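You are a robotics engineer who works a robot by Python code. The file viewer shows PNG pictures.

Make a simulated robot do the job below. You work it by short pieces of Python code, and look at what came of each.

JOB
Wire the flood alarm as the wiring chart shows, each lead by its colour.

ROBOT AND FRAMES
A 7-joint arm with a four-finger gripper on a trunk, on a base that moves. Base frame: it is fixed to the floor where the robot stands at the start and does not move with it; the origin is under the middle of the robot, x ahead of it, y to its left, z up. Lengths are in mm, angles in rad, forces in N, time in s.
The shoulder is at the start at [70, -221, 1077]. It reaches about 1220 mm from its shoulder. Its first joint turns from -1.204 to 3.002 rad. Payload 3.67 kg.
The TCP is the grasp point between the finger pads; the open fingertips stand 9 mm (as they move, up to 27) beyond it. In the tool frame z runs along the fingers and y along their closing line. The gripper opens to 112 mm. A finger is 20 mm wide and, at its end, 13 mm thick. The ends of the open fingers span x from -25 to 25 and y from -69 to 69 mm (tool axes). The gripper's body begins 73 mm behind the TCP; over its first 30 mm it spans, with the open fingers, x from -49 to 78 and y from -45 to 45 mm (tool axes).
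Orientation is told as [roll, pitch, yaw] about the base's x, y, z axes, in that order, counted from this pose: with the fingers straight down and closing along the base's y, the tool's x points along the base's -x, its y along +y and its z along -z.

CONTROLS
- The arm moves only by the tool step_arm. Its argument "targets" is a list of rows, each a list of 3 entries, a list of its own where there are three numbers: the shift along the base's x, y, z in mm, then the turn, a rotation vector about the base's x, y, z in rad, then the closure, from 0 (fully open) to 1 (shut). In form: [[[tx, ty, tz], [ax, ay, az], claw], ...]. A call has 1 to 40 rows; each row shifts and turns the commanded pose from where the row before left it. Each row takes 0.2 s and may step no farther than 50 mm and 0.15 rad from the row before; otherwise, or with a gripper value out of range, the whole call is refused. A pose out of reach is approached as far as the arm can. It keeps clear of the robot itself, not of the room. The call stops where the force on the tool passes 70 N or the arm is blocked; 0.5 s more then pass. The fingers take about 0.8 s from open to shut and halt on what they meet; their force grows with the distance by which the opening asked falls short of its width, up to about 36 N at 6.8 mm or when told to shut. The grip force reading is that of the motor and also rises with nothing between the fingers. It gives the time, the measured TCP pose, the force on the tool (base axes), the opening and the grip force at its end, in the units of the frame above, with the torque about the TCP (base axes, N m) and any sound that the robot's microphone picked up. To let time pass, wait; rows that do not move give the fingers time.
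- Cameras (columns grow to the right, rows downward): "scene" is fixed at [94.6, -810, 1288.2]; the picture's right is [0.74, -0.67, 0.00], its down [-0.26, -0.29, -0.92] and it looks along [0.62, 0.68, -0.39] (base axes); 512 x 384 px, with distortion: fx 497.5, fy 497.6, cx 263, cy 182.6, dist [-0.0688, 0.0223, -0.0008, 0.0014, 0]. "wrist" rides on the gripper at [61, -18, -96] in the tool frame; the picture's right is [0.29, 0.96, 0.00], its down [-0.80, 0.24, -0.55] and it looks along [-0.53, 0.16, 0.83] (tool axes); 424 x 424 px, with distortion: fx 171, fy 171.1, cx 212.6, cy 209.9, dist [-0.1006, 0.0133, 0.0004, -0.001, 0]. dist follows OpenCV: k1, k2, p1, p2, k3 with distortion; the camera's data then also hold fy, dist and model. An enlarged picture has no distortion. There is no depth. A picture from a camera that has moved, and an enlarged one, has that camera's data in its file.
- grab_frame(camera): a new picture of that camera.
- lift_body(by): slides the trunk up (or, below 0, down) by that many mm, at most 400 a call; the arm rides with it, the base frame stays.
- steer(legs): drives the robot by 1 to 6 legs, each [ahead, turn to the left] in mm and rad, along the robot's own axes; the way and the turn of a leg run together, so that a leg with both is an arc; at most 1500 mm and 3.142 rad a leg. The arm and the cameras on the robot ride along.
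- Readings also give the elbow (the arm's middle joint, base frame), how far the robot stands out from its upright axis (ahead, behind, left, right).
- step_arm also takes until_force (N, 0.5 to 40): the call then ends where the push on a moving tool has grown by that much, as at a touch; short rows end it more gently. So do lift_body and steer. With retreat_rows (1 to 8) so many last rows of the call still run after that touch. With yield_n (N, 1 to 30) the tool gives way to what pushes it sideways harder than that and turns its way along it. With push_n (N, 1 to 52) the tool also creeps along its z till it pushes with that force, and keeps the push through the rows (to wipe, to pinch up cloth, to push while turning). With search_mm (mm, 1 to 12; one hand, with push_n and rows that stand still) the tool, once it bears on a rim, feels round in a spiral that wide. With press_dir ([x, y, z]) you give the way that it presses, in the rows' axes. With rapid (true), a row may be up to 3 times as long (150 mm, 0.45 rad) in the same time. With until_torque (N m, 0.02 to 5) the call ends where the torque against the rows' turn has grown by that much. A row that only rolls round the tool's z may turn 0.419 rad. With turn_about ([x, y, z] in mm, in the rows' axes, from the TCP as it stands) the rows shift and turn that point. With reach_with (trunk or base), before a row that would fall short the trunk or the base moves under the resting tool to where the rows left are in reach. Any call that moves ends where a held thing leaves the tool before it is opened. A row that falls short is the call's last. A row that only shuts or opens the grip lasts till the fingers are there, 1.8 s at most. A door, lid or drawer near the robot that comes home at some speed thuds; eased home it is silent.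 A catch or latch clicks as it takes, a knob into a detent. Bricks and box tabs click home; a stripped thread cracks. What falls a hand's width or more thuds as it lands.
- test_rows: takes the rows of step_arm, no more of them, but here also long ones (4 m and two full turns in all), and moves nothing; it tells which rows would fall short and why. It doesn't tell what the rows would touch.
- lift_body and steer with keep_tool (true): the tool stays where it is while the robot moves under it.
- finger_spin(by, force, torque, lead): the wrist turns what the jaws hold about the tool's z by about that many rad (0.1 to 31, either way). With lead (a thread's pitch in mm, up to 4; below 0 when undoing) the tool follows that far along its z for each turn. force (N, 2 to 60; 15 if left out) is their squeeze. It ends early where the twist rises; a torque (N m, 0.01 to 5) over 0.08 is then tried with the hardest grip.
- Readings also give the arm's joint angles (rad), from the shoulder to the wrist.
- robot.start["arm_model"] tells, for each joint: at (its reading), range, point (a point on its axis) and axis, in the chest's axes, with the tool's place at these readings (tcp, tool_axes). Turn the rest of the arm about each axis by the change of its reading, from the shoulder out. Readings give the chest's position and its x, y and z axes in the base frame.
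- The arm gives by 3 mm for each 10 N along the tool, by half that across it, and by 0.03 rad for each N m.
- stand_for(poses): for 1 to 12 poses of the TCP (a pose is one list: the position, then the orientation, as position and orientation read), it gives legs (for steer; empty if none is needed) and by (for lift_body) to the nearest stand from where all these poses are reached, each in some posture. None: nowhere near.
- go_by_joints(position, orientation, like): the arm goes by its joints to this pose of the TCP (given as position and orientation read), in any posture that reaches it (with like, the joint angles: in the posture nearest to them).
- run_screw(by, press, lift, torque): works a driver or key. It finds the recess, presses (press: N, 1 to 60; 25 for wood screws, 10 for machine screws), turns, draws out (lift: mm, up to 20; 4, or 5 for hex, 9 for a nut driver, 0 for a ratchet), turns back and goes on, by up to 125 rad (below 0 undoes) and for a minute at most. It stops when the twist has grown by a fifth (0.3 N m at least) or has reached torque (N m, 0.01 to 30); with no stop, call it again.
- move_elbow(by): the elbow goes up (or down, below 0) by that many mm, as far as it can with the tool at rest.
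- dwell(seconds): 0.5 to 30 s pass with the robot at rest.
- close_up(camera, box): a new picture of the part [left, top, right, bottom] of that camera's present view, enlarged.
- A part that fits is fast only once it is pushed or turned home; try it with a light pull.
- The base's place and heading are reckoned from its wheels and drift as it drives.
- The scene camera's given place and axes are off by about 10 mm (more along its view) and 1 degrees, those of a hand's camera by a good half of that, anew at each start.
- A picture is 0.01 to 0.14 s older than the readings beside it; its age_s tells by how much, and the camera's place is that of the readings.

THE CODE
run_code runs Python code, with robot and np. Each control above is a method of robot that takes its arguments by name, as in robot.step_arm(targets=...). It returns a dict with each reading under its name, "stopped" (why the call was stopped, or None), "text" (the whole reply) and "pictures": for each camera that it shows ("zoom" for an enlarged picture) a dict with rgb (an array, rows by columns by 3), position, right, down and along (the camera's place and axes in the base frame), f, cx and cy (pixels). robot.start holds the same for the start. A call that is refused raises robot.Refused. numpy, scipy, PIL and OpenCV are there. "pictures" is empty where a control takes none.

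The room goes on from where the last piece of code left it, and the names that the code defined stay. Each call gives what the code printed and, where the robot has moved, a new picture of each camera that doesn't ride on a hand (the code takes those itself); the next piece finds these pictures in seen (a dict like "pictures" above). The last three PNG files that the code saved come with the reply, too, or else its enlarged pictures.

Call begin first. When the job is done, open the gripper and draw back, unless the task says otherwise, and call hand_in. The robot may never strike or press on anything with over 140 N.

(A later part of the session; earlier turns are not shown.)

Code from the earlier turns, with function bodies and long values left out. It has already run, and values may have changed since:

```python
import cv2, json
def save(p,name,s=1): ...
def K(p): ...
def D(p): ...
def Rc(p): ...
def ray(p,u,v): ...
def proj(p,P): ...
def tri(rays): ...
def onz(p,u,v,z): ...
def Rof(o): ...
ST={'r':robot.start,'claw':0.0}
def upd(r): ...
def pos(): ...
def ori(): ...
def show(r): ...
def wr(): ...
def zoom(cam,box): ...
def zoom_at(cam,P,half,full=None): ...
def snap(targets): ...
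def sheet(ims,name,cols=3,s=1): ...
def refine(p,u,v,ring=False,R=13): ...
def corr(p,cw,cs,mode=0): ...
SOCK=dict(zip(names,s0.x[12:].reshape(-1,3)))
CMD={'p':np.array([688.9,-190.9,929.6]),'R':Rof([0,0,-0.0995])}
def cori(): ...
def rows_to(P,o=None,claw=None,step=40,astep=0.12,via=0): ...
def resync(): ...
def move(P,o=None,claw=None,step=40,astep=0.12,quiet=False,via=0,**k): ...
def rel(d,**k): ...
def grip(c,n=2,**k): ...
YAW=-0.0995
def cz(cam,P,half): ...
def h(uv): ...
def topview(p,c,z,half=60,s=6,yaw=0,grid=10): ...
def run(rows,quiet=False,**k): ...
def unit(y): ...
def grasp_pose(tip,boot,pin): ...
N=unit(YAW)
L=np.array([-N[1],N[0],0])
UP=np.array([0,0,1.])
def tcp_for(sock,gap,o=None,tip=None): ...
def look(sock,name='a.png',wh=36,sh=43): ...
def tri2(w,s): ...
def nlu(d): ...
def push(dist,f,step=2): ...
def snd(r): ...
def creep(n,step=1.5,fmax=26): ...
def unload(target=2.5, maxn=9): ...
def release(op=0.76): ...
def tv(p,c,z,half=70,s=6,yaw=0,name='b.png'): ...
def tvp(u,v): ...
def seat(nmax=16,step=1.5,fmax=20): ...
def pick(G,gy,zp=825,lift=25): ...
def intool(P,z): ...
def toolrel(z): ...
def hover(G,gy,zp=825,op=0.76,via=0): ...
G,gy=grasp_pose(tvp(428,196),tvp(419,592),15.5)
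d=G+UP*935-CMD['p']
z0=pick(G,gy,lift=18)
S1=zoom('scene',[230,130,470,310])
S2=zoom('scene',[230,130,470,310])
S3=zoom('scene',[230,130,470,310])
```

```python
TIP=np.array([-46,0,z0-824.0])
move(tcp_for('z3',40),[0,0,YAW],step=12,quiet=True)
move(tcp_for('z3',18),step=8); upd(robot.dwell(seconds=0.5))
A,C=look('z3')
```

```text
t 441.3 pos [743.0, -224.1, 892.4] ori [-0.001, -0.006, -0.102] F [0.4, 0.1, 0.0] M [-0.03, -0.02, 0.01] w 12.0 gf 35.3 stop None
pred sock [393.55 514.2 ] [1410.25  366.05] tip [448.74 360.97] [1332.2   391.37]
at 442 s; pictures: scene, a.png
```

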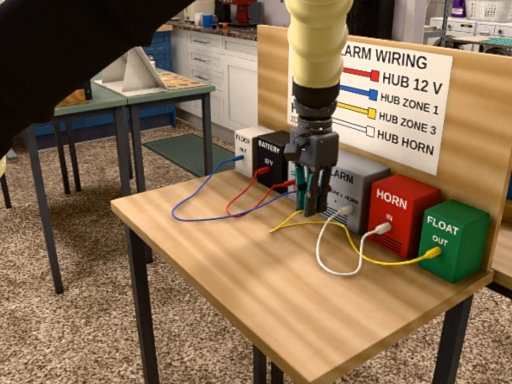

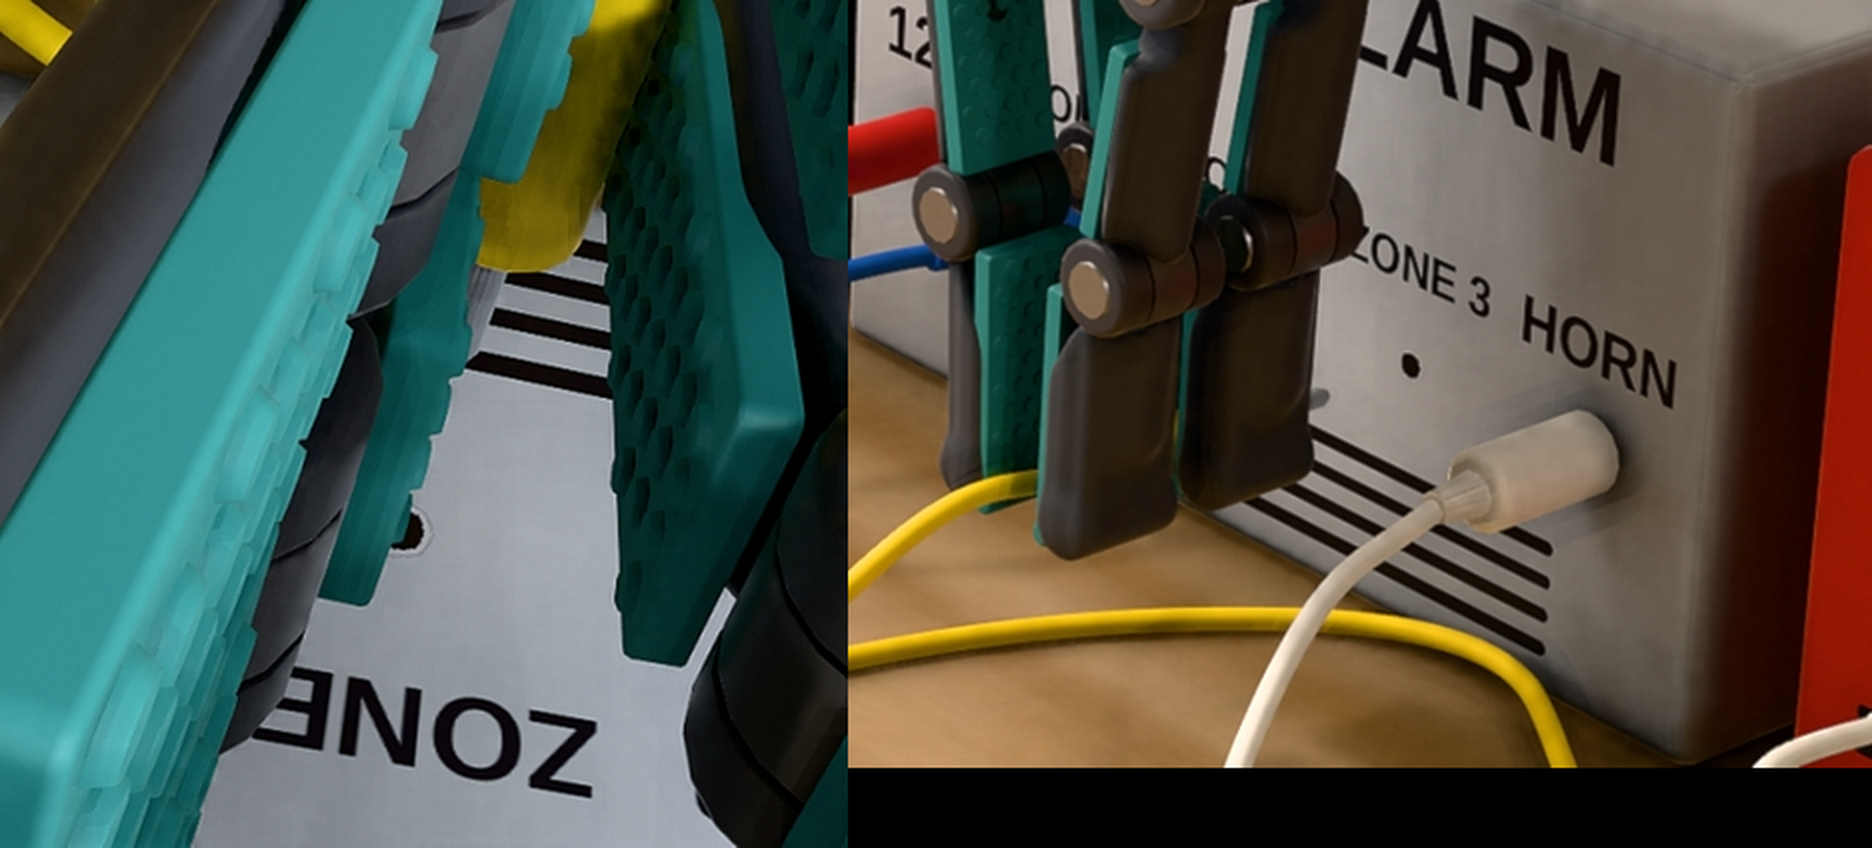

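```python
t,e1=tri2((461,358),(1329,396)); s_,e2=tri2((402,530),(1411,365)); d=nlu(s_-t); print(d,e1,e2,nlu(s_-SOCK['z3']),intool(t,A))
rel(L*(np.clip(d[1],-2,2)-0.5)+UP*np.clip(d[2],-1.5,1.5)*0.8+N*(d[0]-4.5),step=8); upd(robot.dwell(seconds=0.5))
A,C=look('z3')
```

```text
[19.41  0.06  0.48] [0.13, 0.13] [0.32, 0.32] [ 1.68  1.2  -0.44] [-46.51   1.08  24.96]
t 442.4 pos [757.0, -226.7, 893.0] ori [-0.001, -0.004, -0.102] F [0.2, -0.2, 0.4] M [-0.01, 0.02, -0.01] w 12.0 gf 35.8 stop None
pred sock [383.58 519.  ] [1410.25  366.05] tip [388.09 493.02] [1396.85  367.32]
at 443 s; pictures: scene, a.png
```

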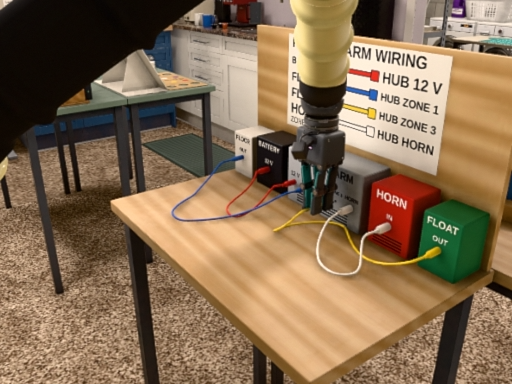

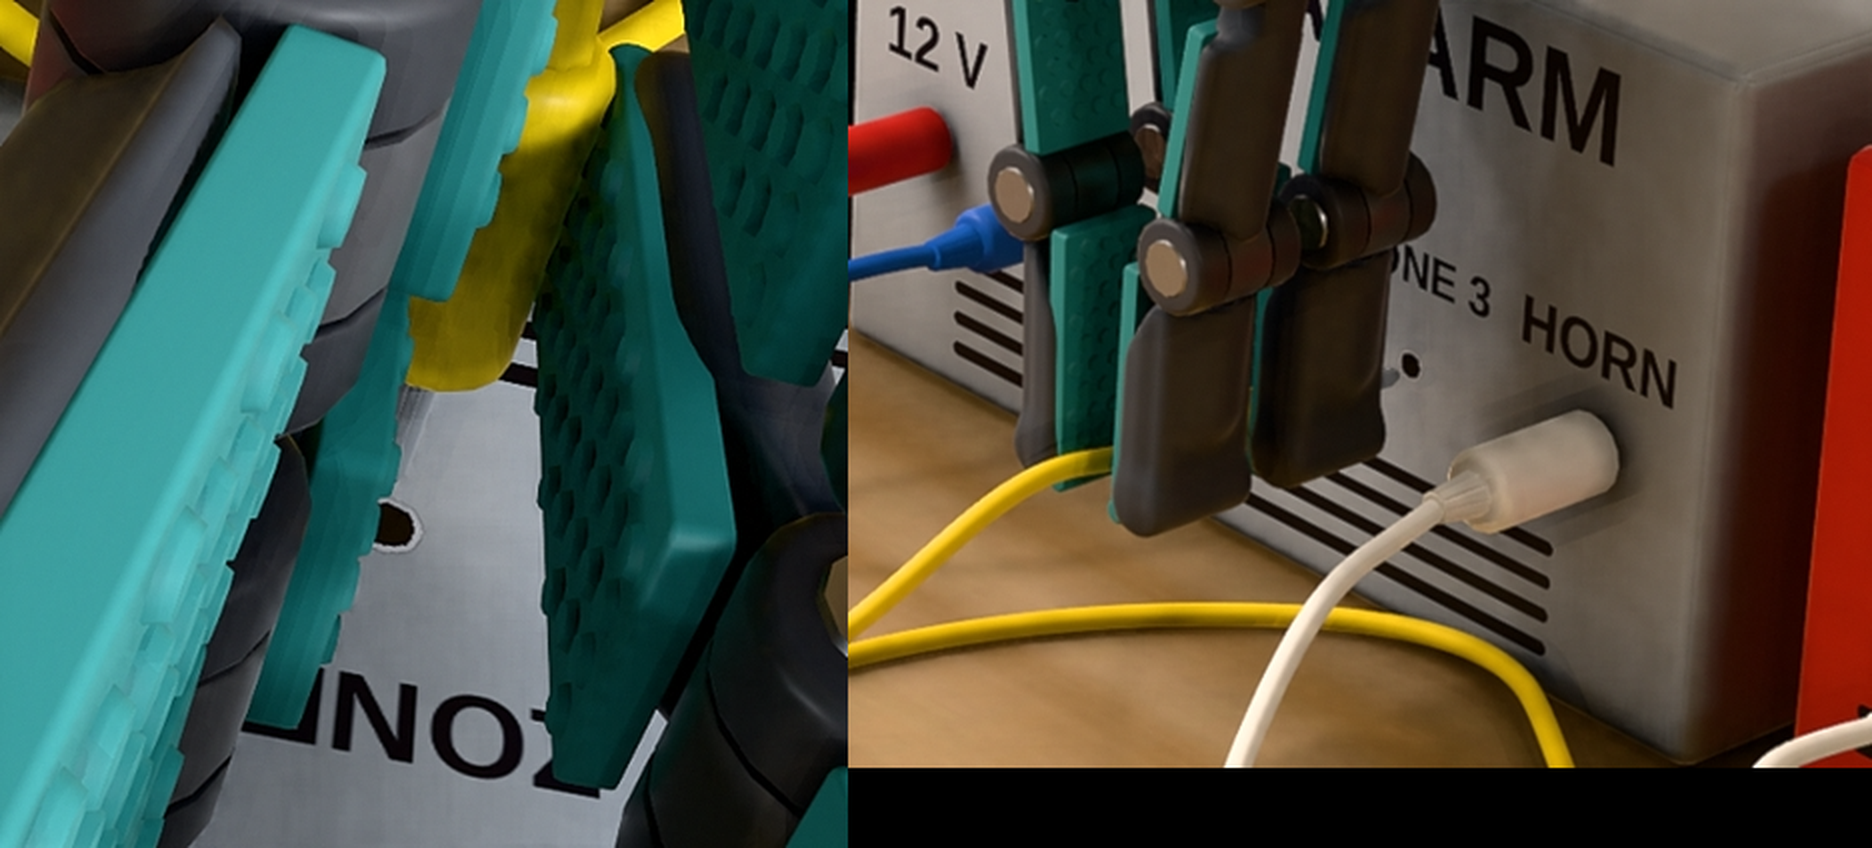

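```python
rel(L*0.8+UP*0.2,quiet=True)
P0=CMD['p'].copy()
heard=seat(20,fmax=14)
A,C=look('z3')
```

```text
0 cmd 1.5 went [ 1.26 -0.06  0.32] F [ 0.3   0.03 -0.5 ] M [0.0, 0.0, -0.01] w 12.0 None []
1 cmd 3.0 went [ 2.38  1.86 -1.08] F [-0.59 -0.16  0.8 ] M [0.03, 0.0, 0.01] w 12.0 None []
2 cmd 4.5 went [ 4.82  0.6  -0.48] F [-0.42  0.16 -0.3 ] M [0.04, 0.03, -0.03] w 12.0 None []
3 cmd 6.0 went [ 6.7   0.89 -1.78] F [-0.74  0.33 -2.3 ] M [0.03, 0.12, 0.03] w 12.0 None []
4 cmd 7.5 went [ 6.99  1.02 -0.28] F [-2.59 -1.26 -3.2 ] M [0.0, 0.21, -0.01] w 12.0 None []
5 cmd 9.0 went [10.05  1.52 -1.78] F [-4.45 -1.75 -2.8 ] M [0.02, 0.22, -0.07] w 12.0 None []
6 cmd 10.5 went [10.74  1.69  0.02] F [-2.89 -0.29 -3.6 ] M [0.01, 0.21, -0.01] w 12.0 None []
7 cmd 12.0 went [12.15  0.63 -1.08] F [-4.94 -0.89 -3.5 ] M [0.0, 0.31, -0.05] w 12.0 None []
8 cmd 13.5 went [12.67  0.48 -1.18] F [-6.2  -1.32 -1.4 ] M [-0.01, 0.24, -0.04] w 12.0 None []
9 cmd 15.0 went [13.74 -0.22 -0.78] F [-8.28  0.38 -3.3 ] M [0.0, 0.34, 0.02] w 12.0 None []
10 cmd 16.5 went [13.43  0.86 -0.58] F [-11.01  -0.5   -2.5 ] M [0.04, 0.35, -0.02] w 12.0 None []
11 cmd 18.0 went [17.9   1.4   0.42] F [-8.1  -0.41 -3.5 ] M [0.03, 0.27, -0.03] w 12.0 None []
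12 cmd 19.5 went [17.03  1.11  0.42] F [-9.03 -3.21 -2.4 ] M [-0.03, 0.31, -0.08] w 12.0 None ['heard: snap']
13 cmd 21.0 went [18.66 -0.13 -0.08] F [-9.73 -2.18 -1.8 ] M [0.0, 0.3, -0.07] w 12.0 None []
14 cmd 22.5 went [18.77 -0.22  0.02] F [-13.98  -1.9   -1.7 ] M [0.05, 0.36, -0.03] w 12.0 None []
15 cmd 24.0 went [18.87 -0.21  0.12] F [-18.68  -2.17  -2.1 ] M [0.0, 0.4, -0.03] w 12.0 None []
pred sock [381.99 547.51] [1410.25  366.05] tip [310.97 754.38] [1494.07  329.74]
at 458 s; pictures: scene, a.png
```

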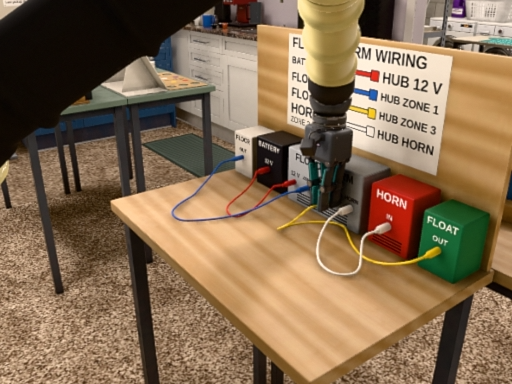

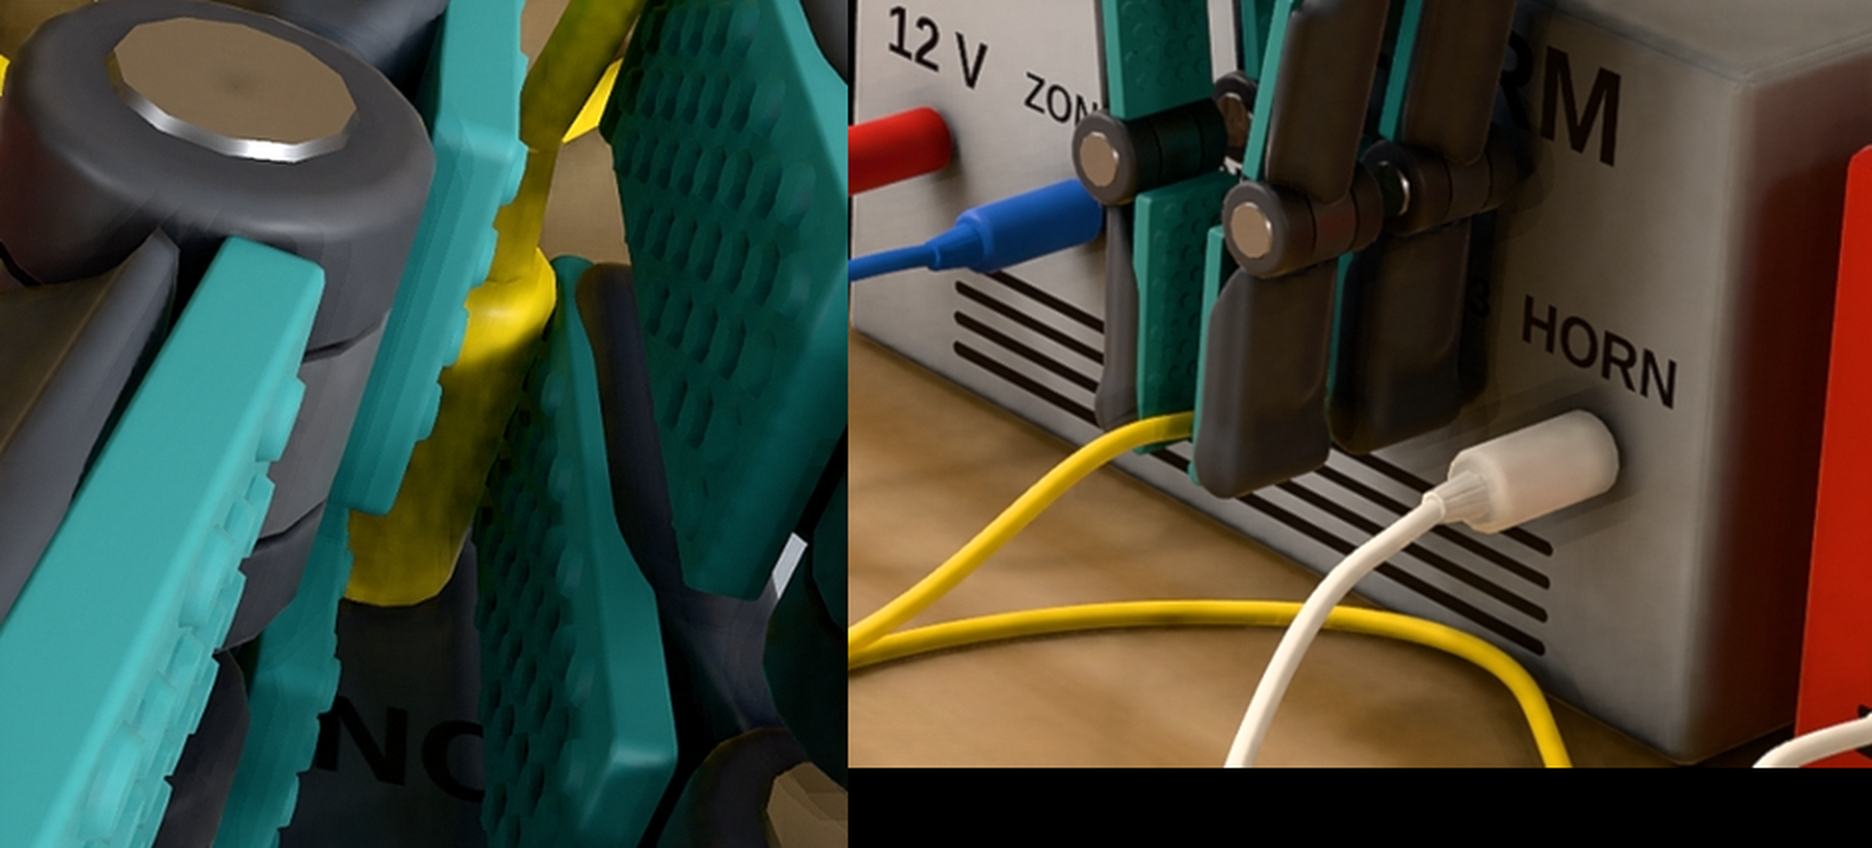

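```python
unload(); release(0.79)
ims=[]
move(SOCK['flt']-N*60+UP*115,[0,0,YAW],claw=0.3,quiet=True)
for s,dl in [('flt',18),('horn',18),('hh',38),('z1',38),('bat',18),('floor',18)]:
    move(SOCK[s]-N*15+UP*115+L*dl,[0,0,YAW],quiet=True); upd(robot.dwell(seconds=0.5))
    ims.append(np.rot90(cz('wrist',SOCK[s]-N*12+L*(dl-18),42)['rgb'],2))
move([600,-200,1080],[0,0,YAW],claw=0.0)
sheet(ims[::-1],'a.png',3,1.4)
```

```text
back cmd 21.5 went [18.78 -0.32  0.02] F [-12.7    1.35  -2.2 ] []
  back cmd 19.0 went [18.68 -0.33 -0.18] F [-5.51  0.86 -2.7 ] []
  back cmd 17.1 went [18.58 -0.34 -0.28] F [-2.26  1.48 -3.  ] []
  back cmd 15.9 went [18.58 -0.34 -0.38] F [ 1.8   0.08 -2.2 ] []
  back cmd 15.4 went [18.37 -0.26 -0.58] F [ 6.12  1.11 -2.1 ] []
t 464.8 pos [775.8, -228.1, 892.3] ori [0.0, -0.006, -0.103] F [0.5, -0.2, -0.9] M [0.01, 0.01, 0.0] w 23.6 gf 0.1 stop None
t 466.5 pos [771.8, -227.4, 930.4] ori [0.0, -0.006, -0.103] F [-0.2, -0.1, 0.1] M [0.01, 0.0, 0.03] w 23.6 gf 0.0 stop None
t 467.4 pos [731.2, -222.6, 950.1] ori [0.003, -0.007, -0.102] F [0.7, -0.1, 0.2] M [0.0, 0.01, 0.0] w 23.6 gf 0.1 stop None
t 482.7 pos [600.2, -201.5, 1082.3] ori [0.001, -0.001, -0.101] F [0.7, 0.5, 0.0] M [0.04, 0.01, 0.0] w 111.4 gf 0.1 stop None
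at 483 s; pictures: scene, a.png
```

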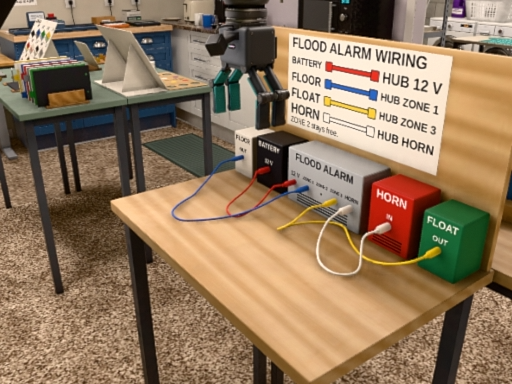

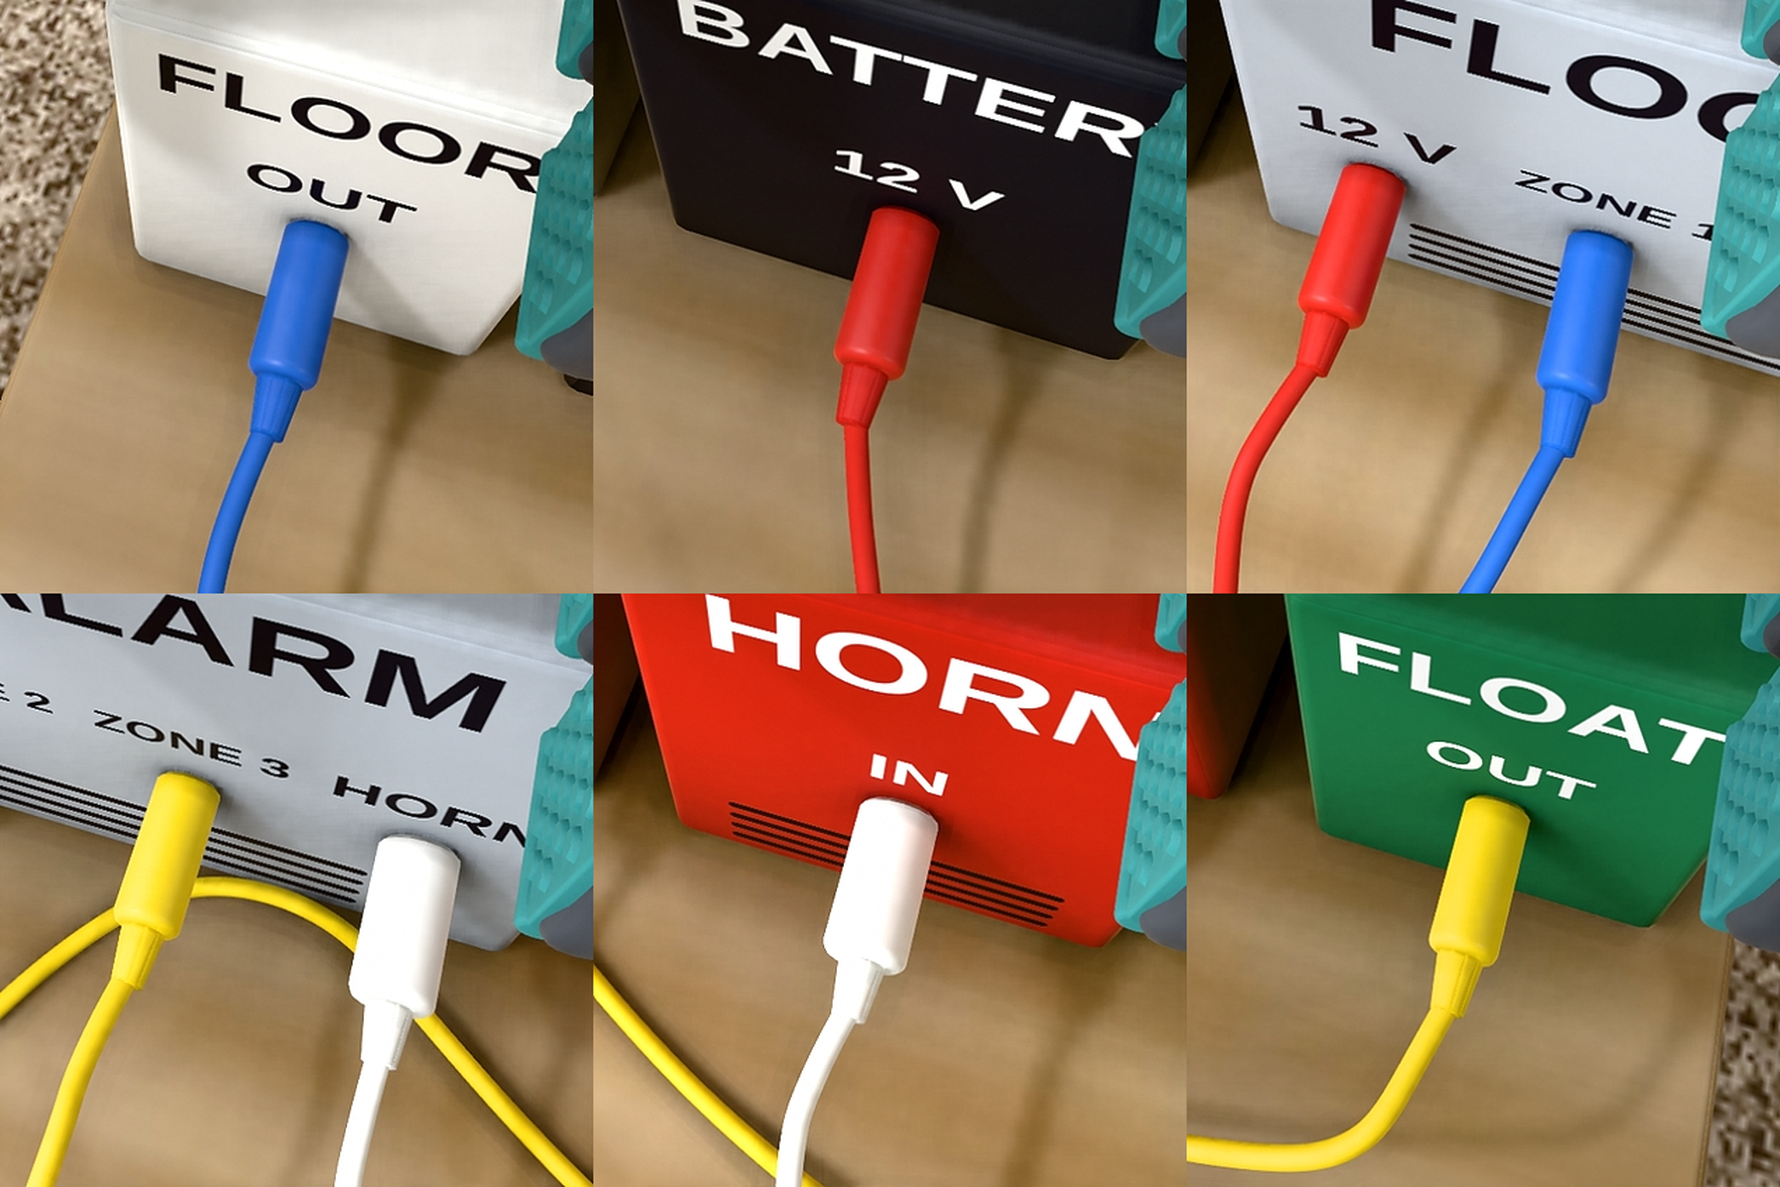

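```python
move([520,-380,1150],[0,0,YAW],claw=0.0); r=upd(robot.dwell(seconds=4)); print(snd(r))
ims=[]
for s in ['floor','bat','hv','z1','z3','hh','horn','flt']:
    C=cz('scene',SOCK[s]-N*18,43); c=proj(C,SOCK[s]-N*18).astype(int)
    im=cv2.resize(C['rgb'][c[1]-45:c[1]+45,c[0]-70:c[0]+70],None,fx=3,fy=3,interpolation=cv2.INTER_CUBIC)
    for k in (0,36):
        q=((proj(C,SOCK[s]-N*k)-(c-[70,45])+0.5)*3-0.5).round().astype(int); cv2.drawMarker(im,tuple(int(x) for x in q),(0,255,255),cv2.MARKER_CROSS,10,1)
    ims.append(im)
sheet(ims,'a.png',4)
save(zoom('scene',[150,20,510,290]),'b.png',2)
```

```text
t 484.4 pos [521.2, -378.9, 1150.8] ori [0.001, -0.003, -0.099] F [-0.4, 1.1, 0.2] M [-0.03, 0.02, 0.06] w 111.4 gf 0.0 stop None
[]
at 488 s; pictures: scene, a.png, b.png
```

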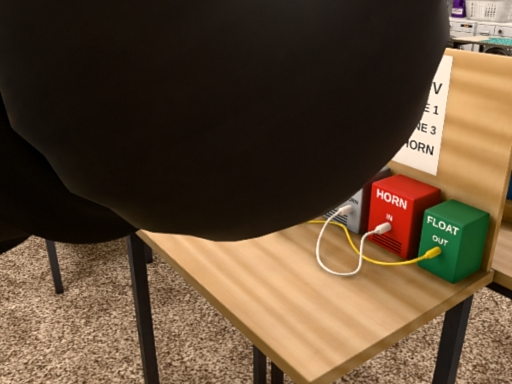

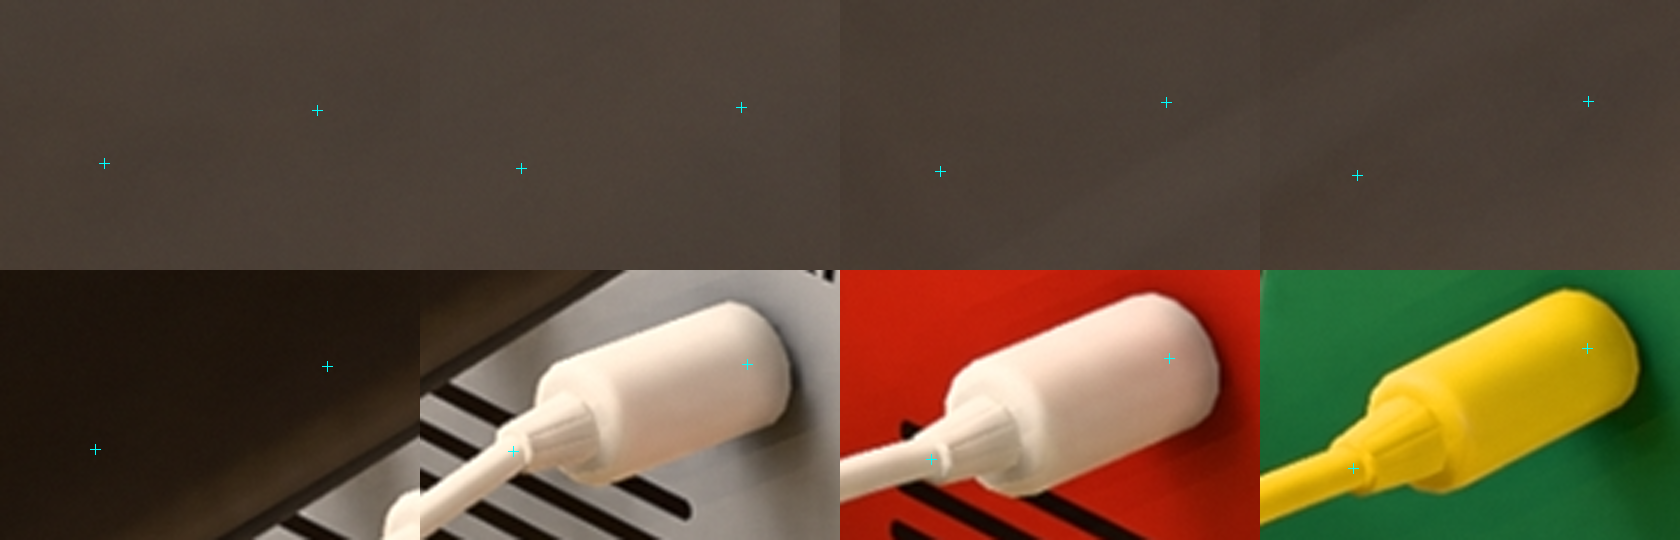

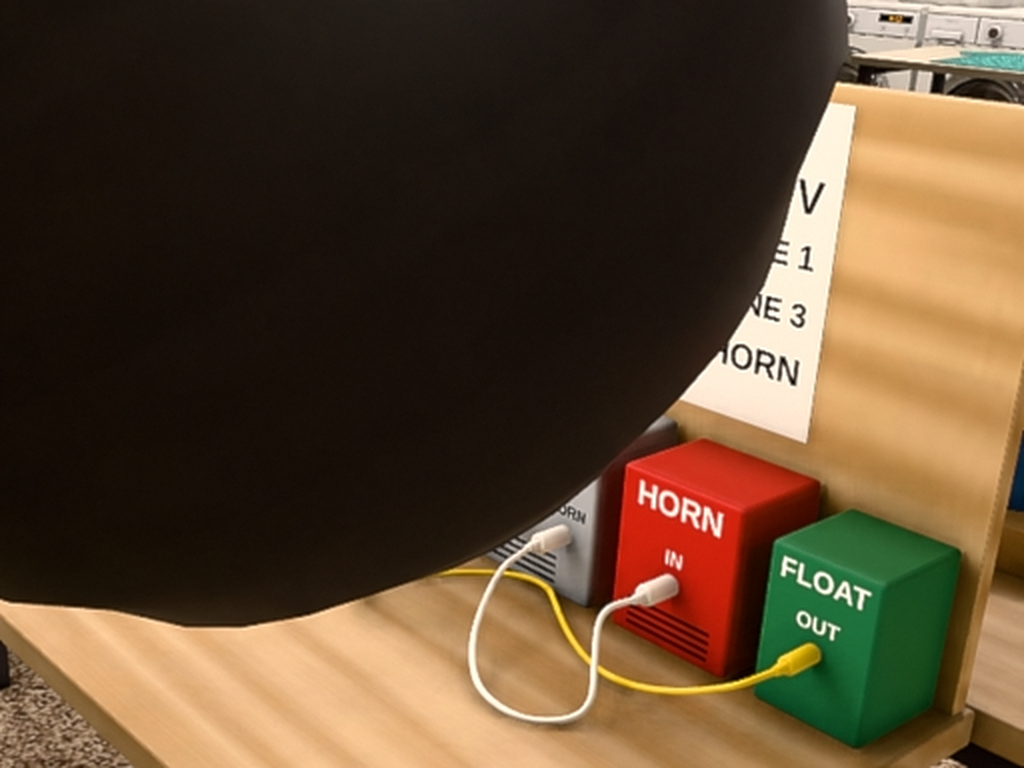

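```python
print(ST['r']['elbow'])
move([600,-200,1090],[0,0,YAW],claw=0.0); move([590,-50,1120]); r=upd(robot.dwell(seconds=1)); print(snd(r),r['elbow'])
ims=[]
for s in ['floor','bat','hv','z1','z3','hh','horn','flt']:
    C=cz('scene',SOCK[s]-N*18,43); c=proj(C,SOCK[s]-N*18).astype(int)
    im=cv2.resize(C['rgb'][c[1]-45:c[1]+45,c[0]-70:c[0]+70],None,fx=3,fy=3,interpolation=cv2.INTER_CUBIC)
    for k in (0,36):
        q=((proj(C,SOCK[s]-N*k)-(c-[70,45])+0.5)*3-0.5).round().astype(int); cv2.drawMarker(im,tuple(int(x) for x in q),(0,255,255),cv2.MARKER_CROSS,10,1)
    ims.append(im)
sheet(ims,'a.png',4)
save(zoom('scene',[150,20,510,290]),'b.png',2)
```

```text
[170.1, -695.5, 1277.4]
t 490.7 pos [599.7, -197.5, 1089.7] ori [-0.001, -0.001, -0.099] F [-0.1, 0.9, -0.3] M [-0.01, 0.01, -0.02] w 111.4 gf 0.1 stop None
t 492.0 pos [592.2, -50.7, 1118.6] ori [-0.003, 0.0, -0.101] F [-0.7, -0.2, -0.9] M [0.03, 0.02, 0.0] w 111.4 gf 0.1 stop None
[] [365.2, -461.6, 1434.1]
at 493 s; pictures: scene, a.png, b.png
```

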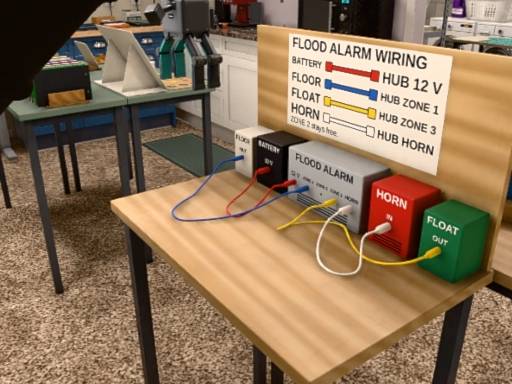

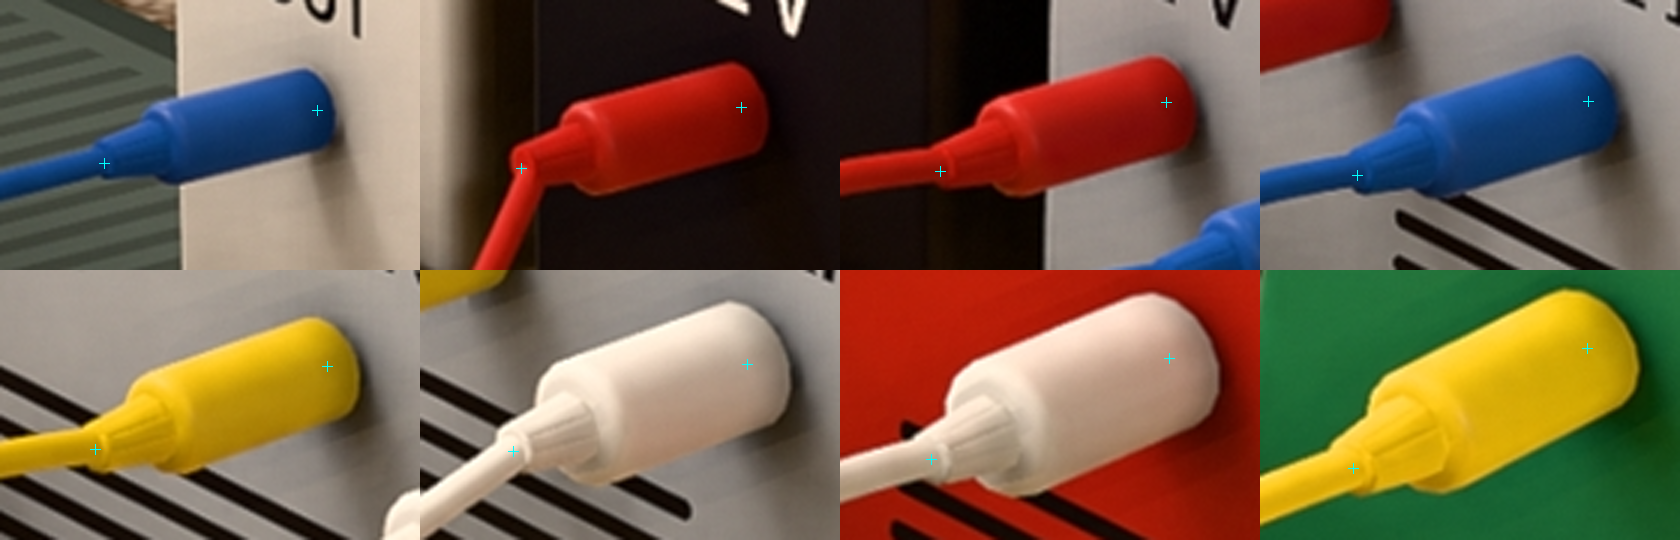

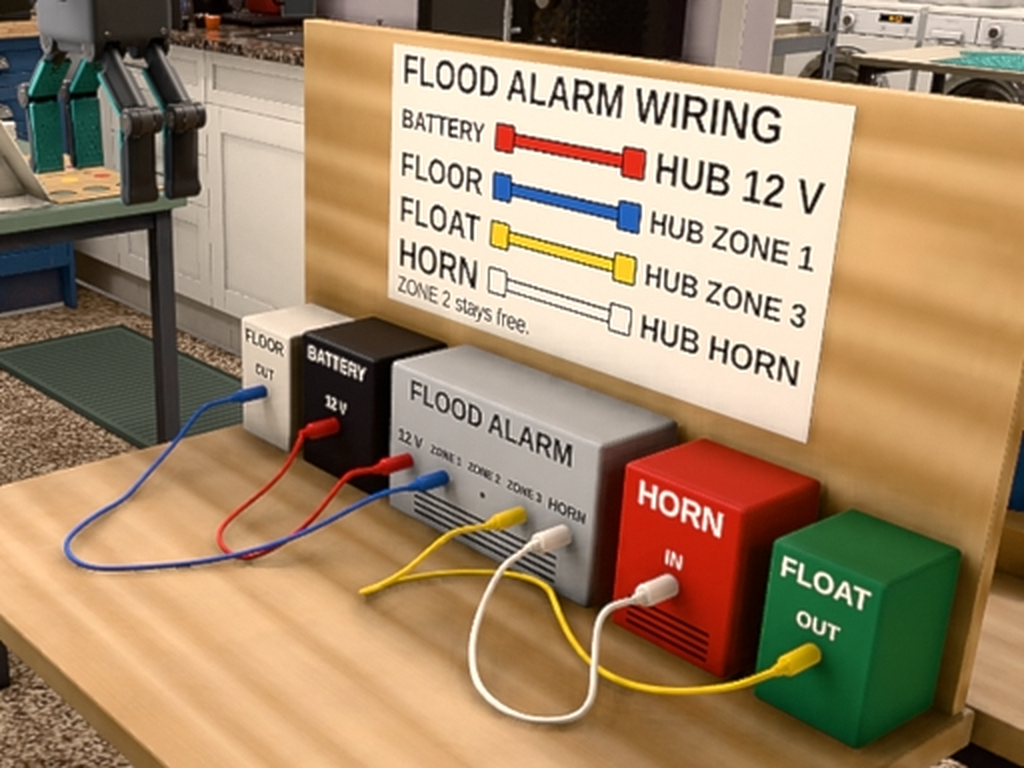

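Request:
hand_in()

```text
Handed in.
```

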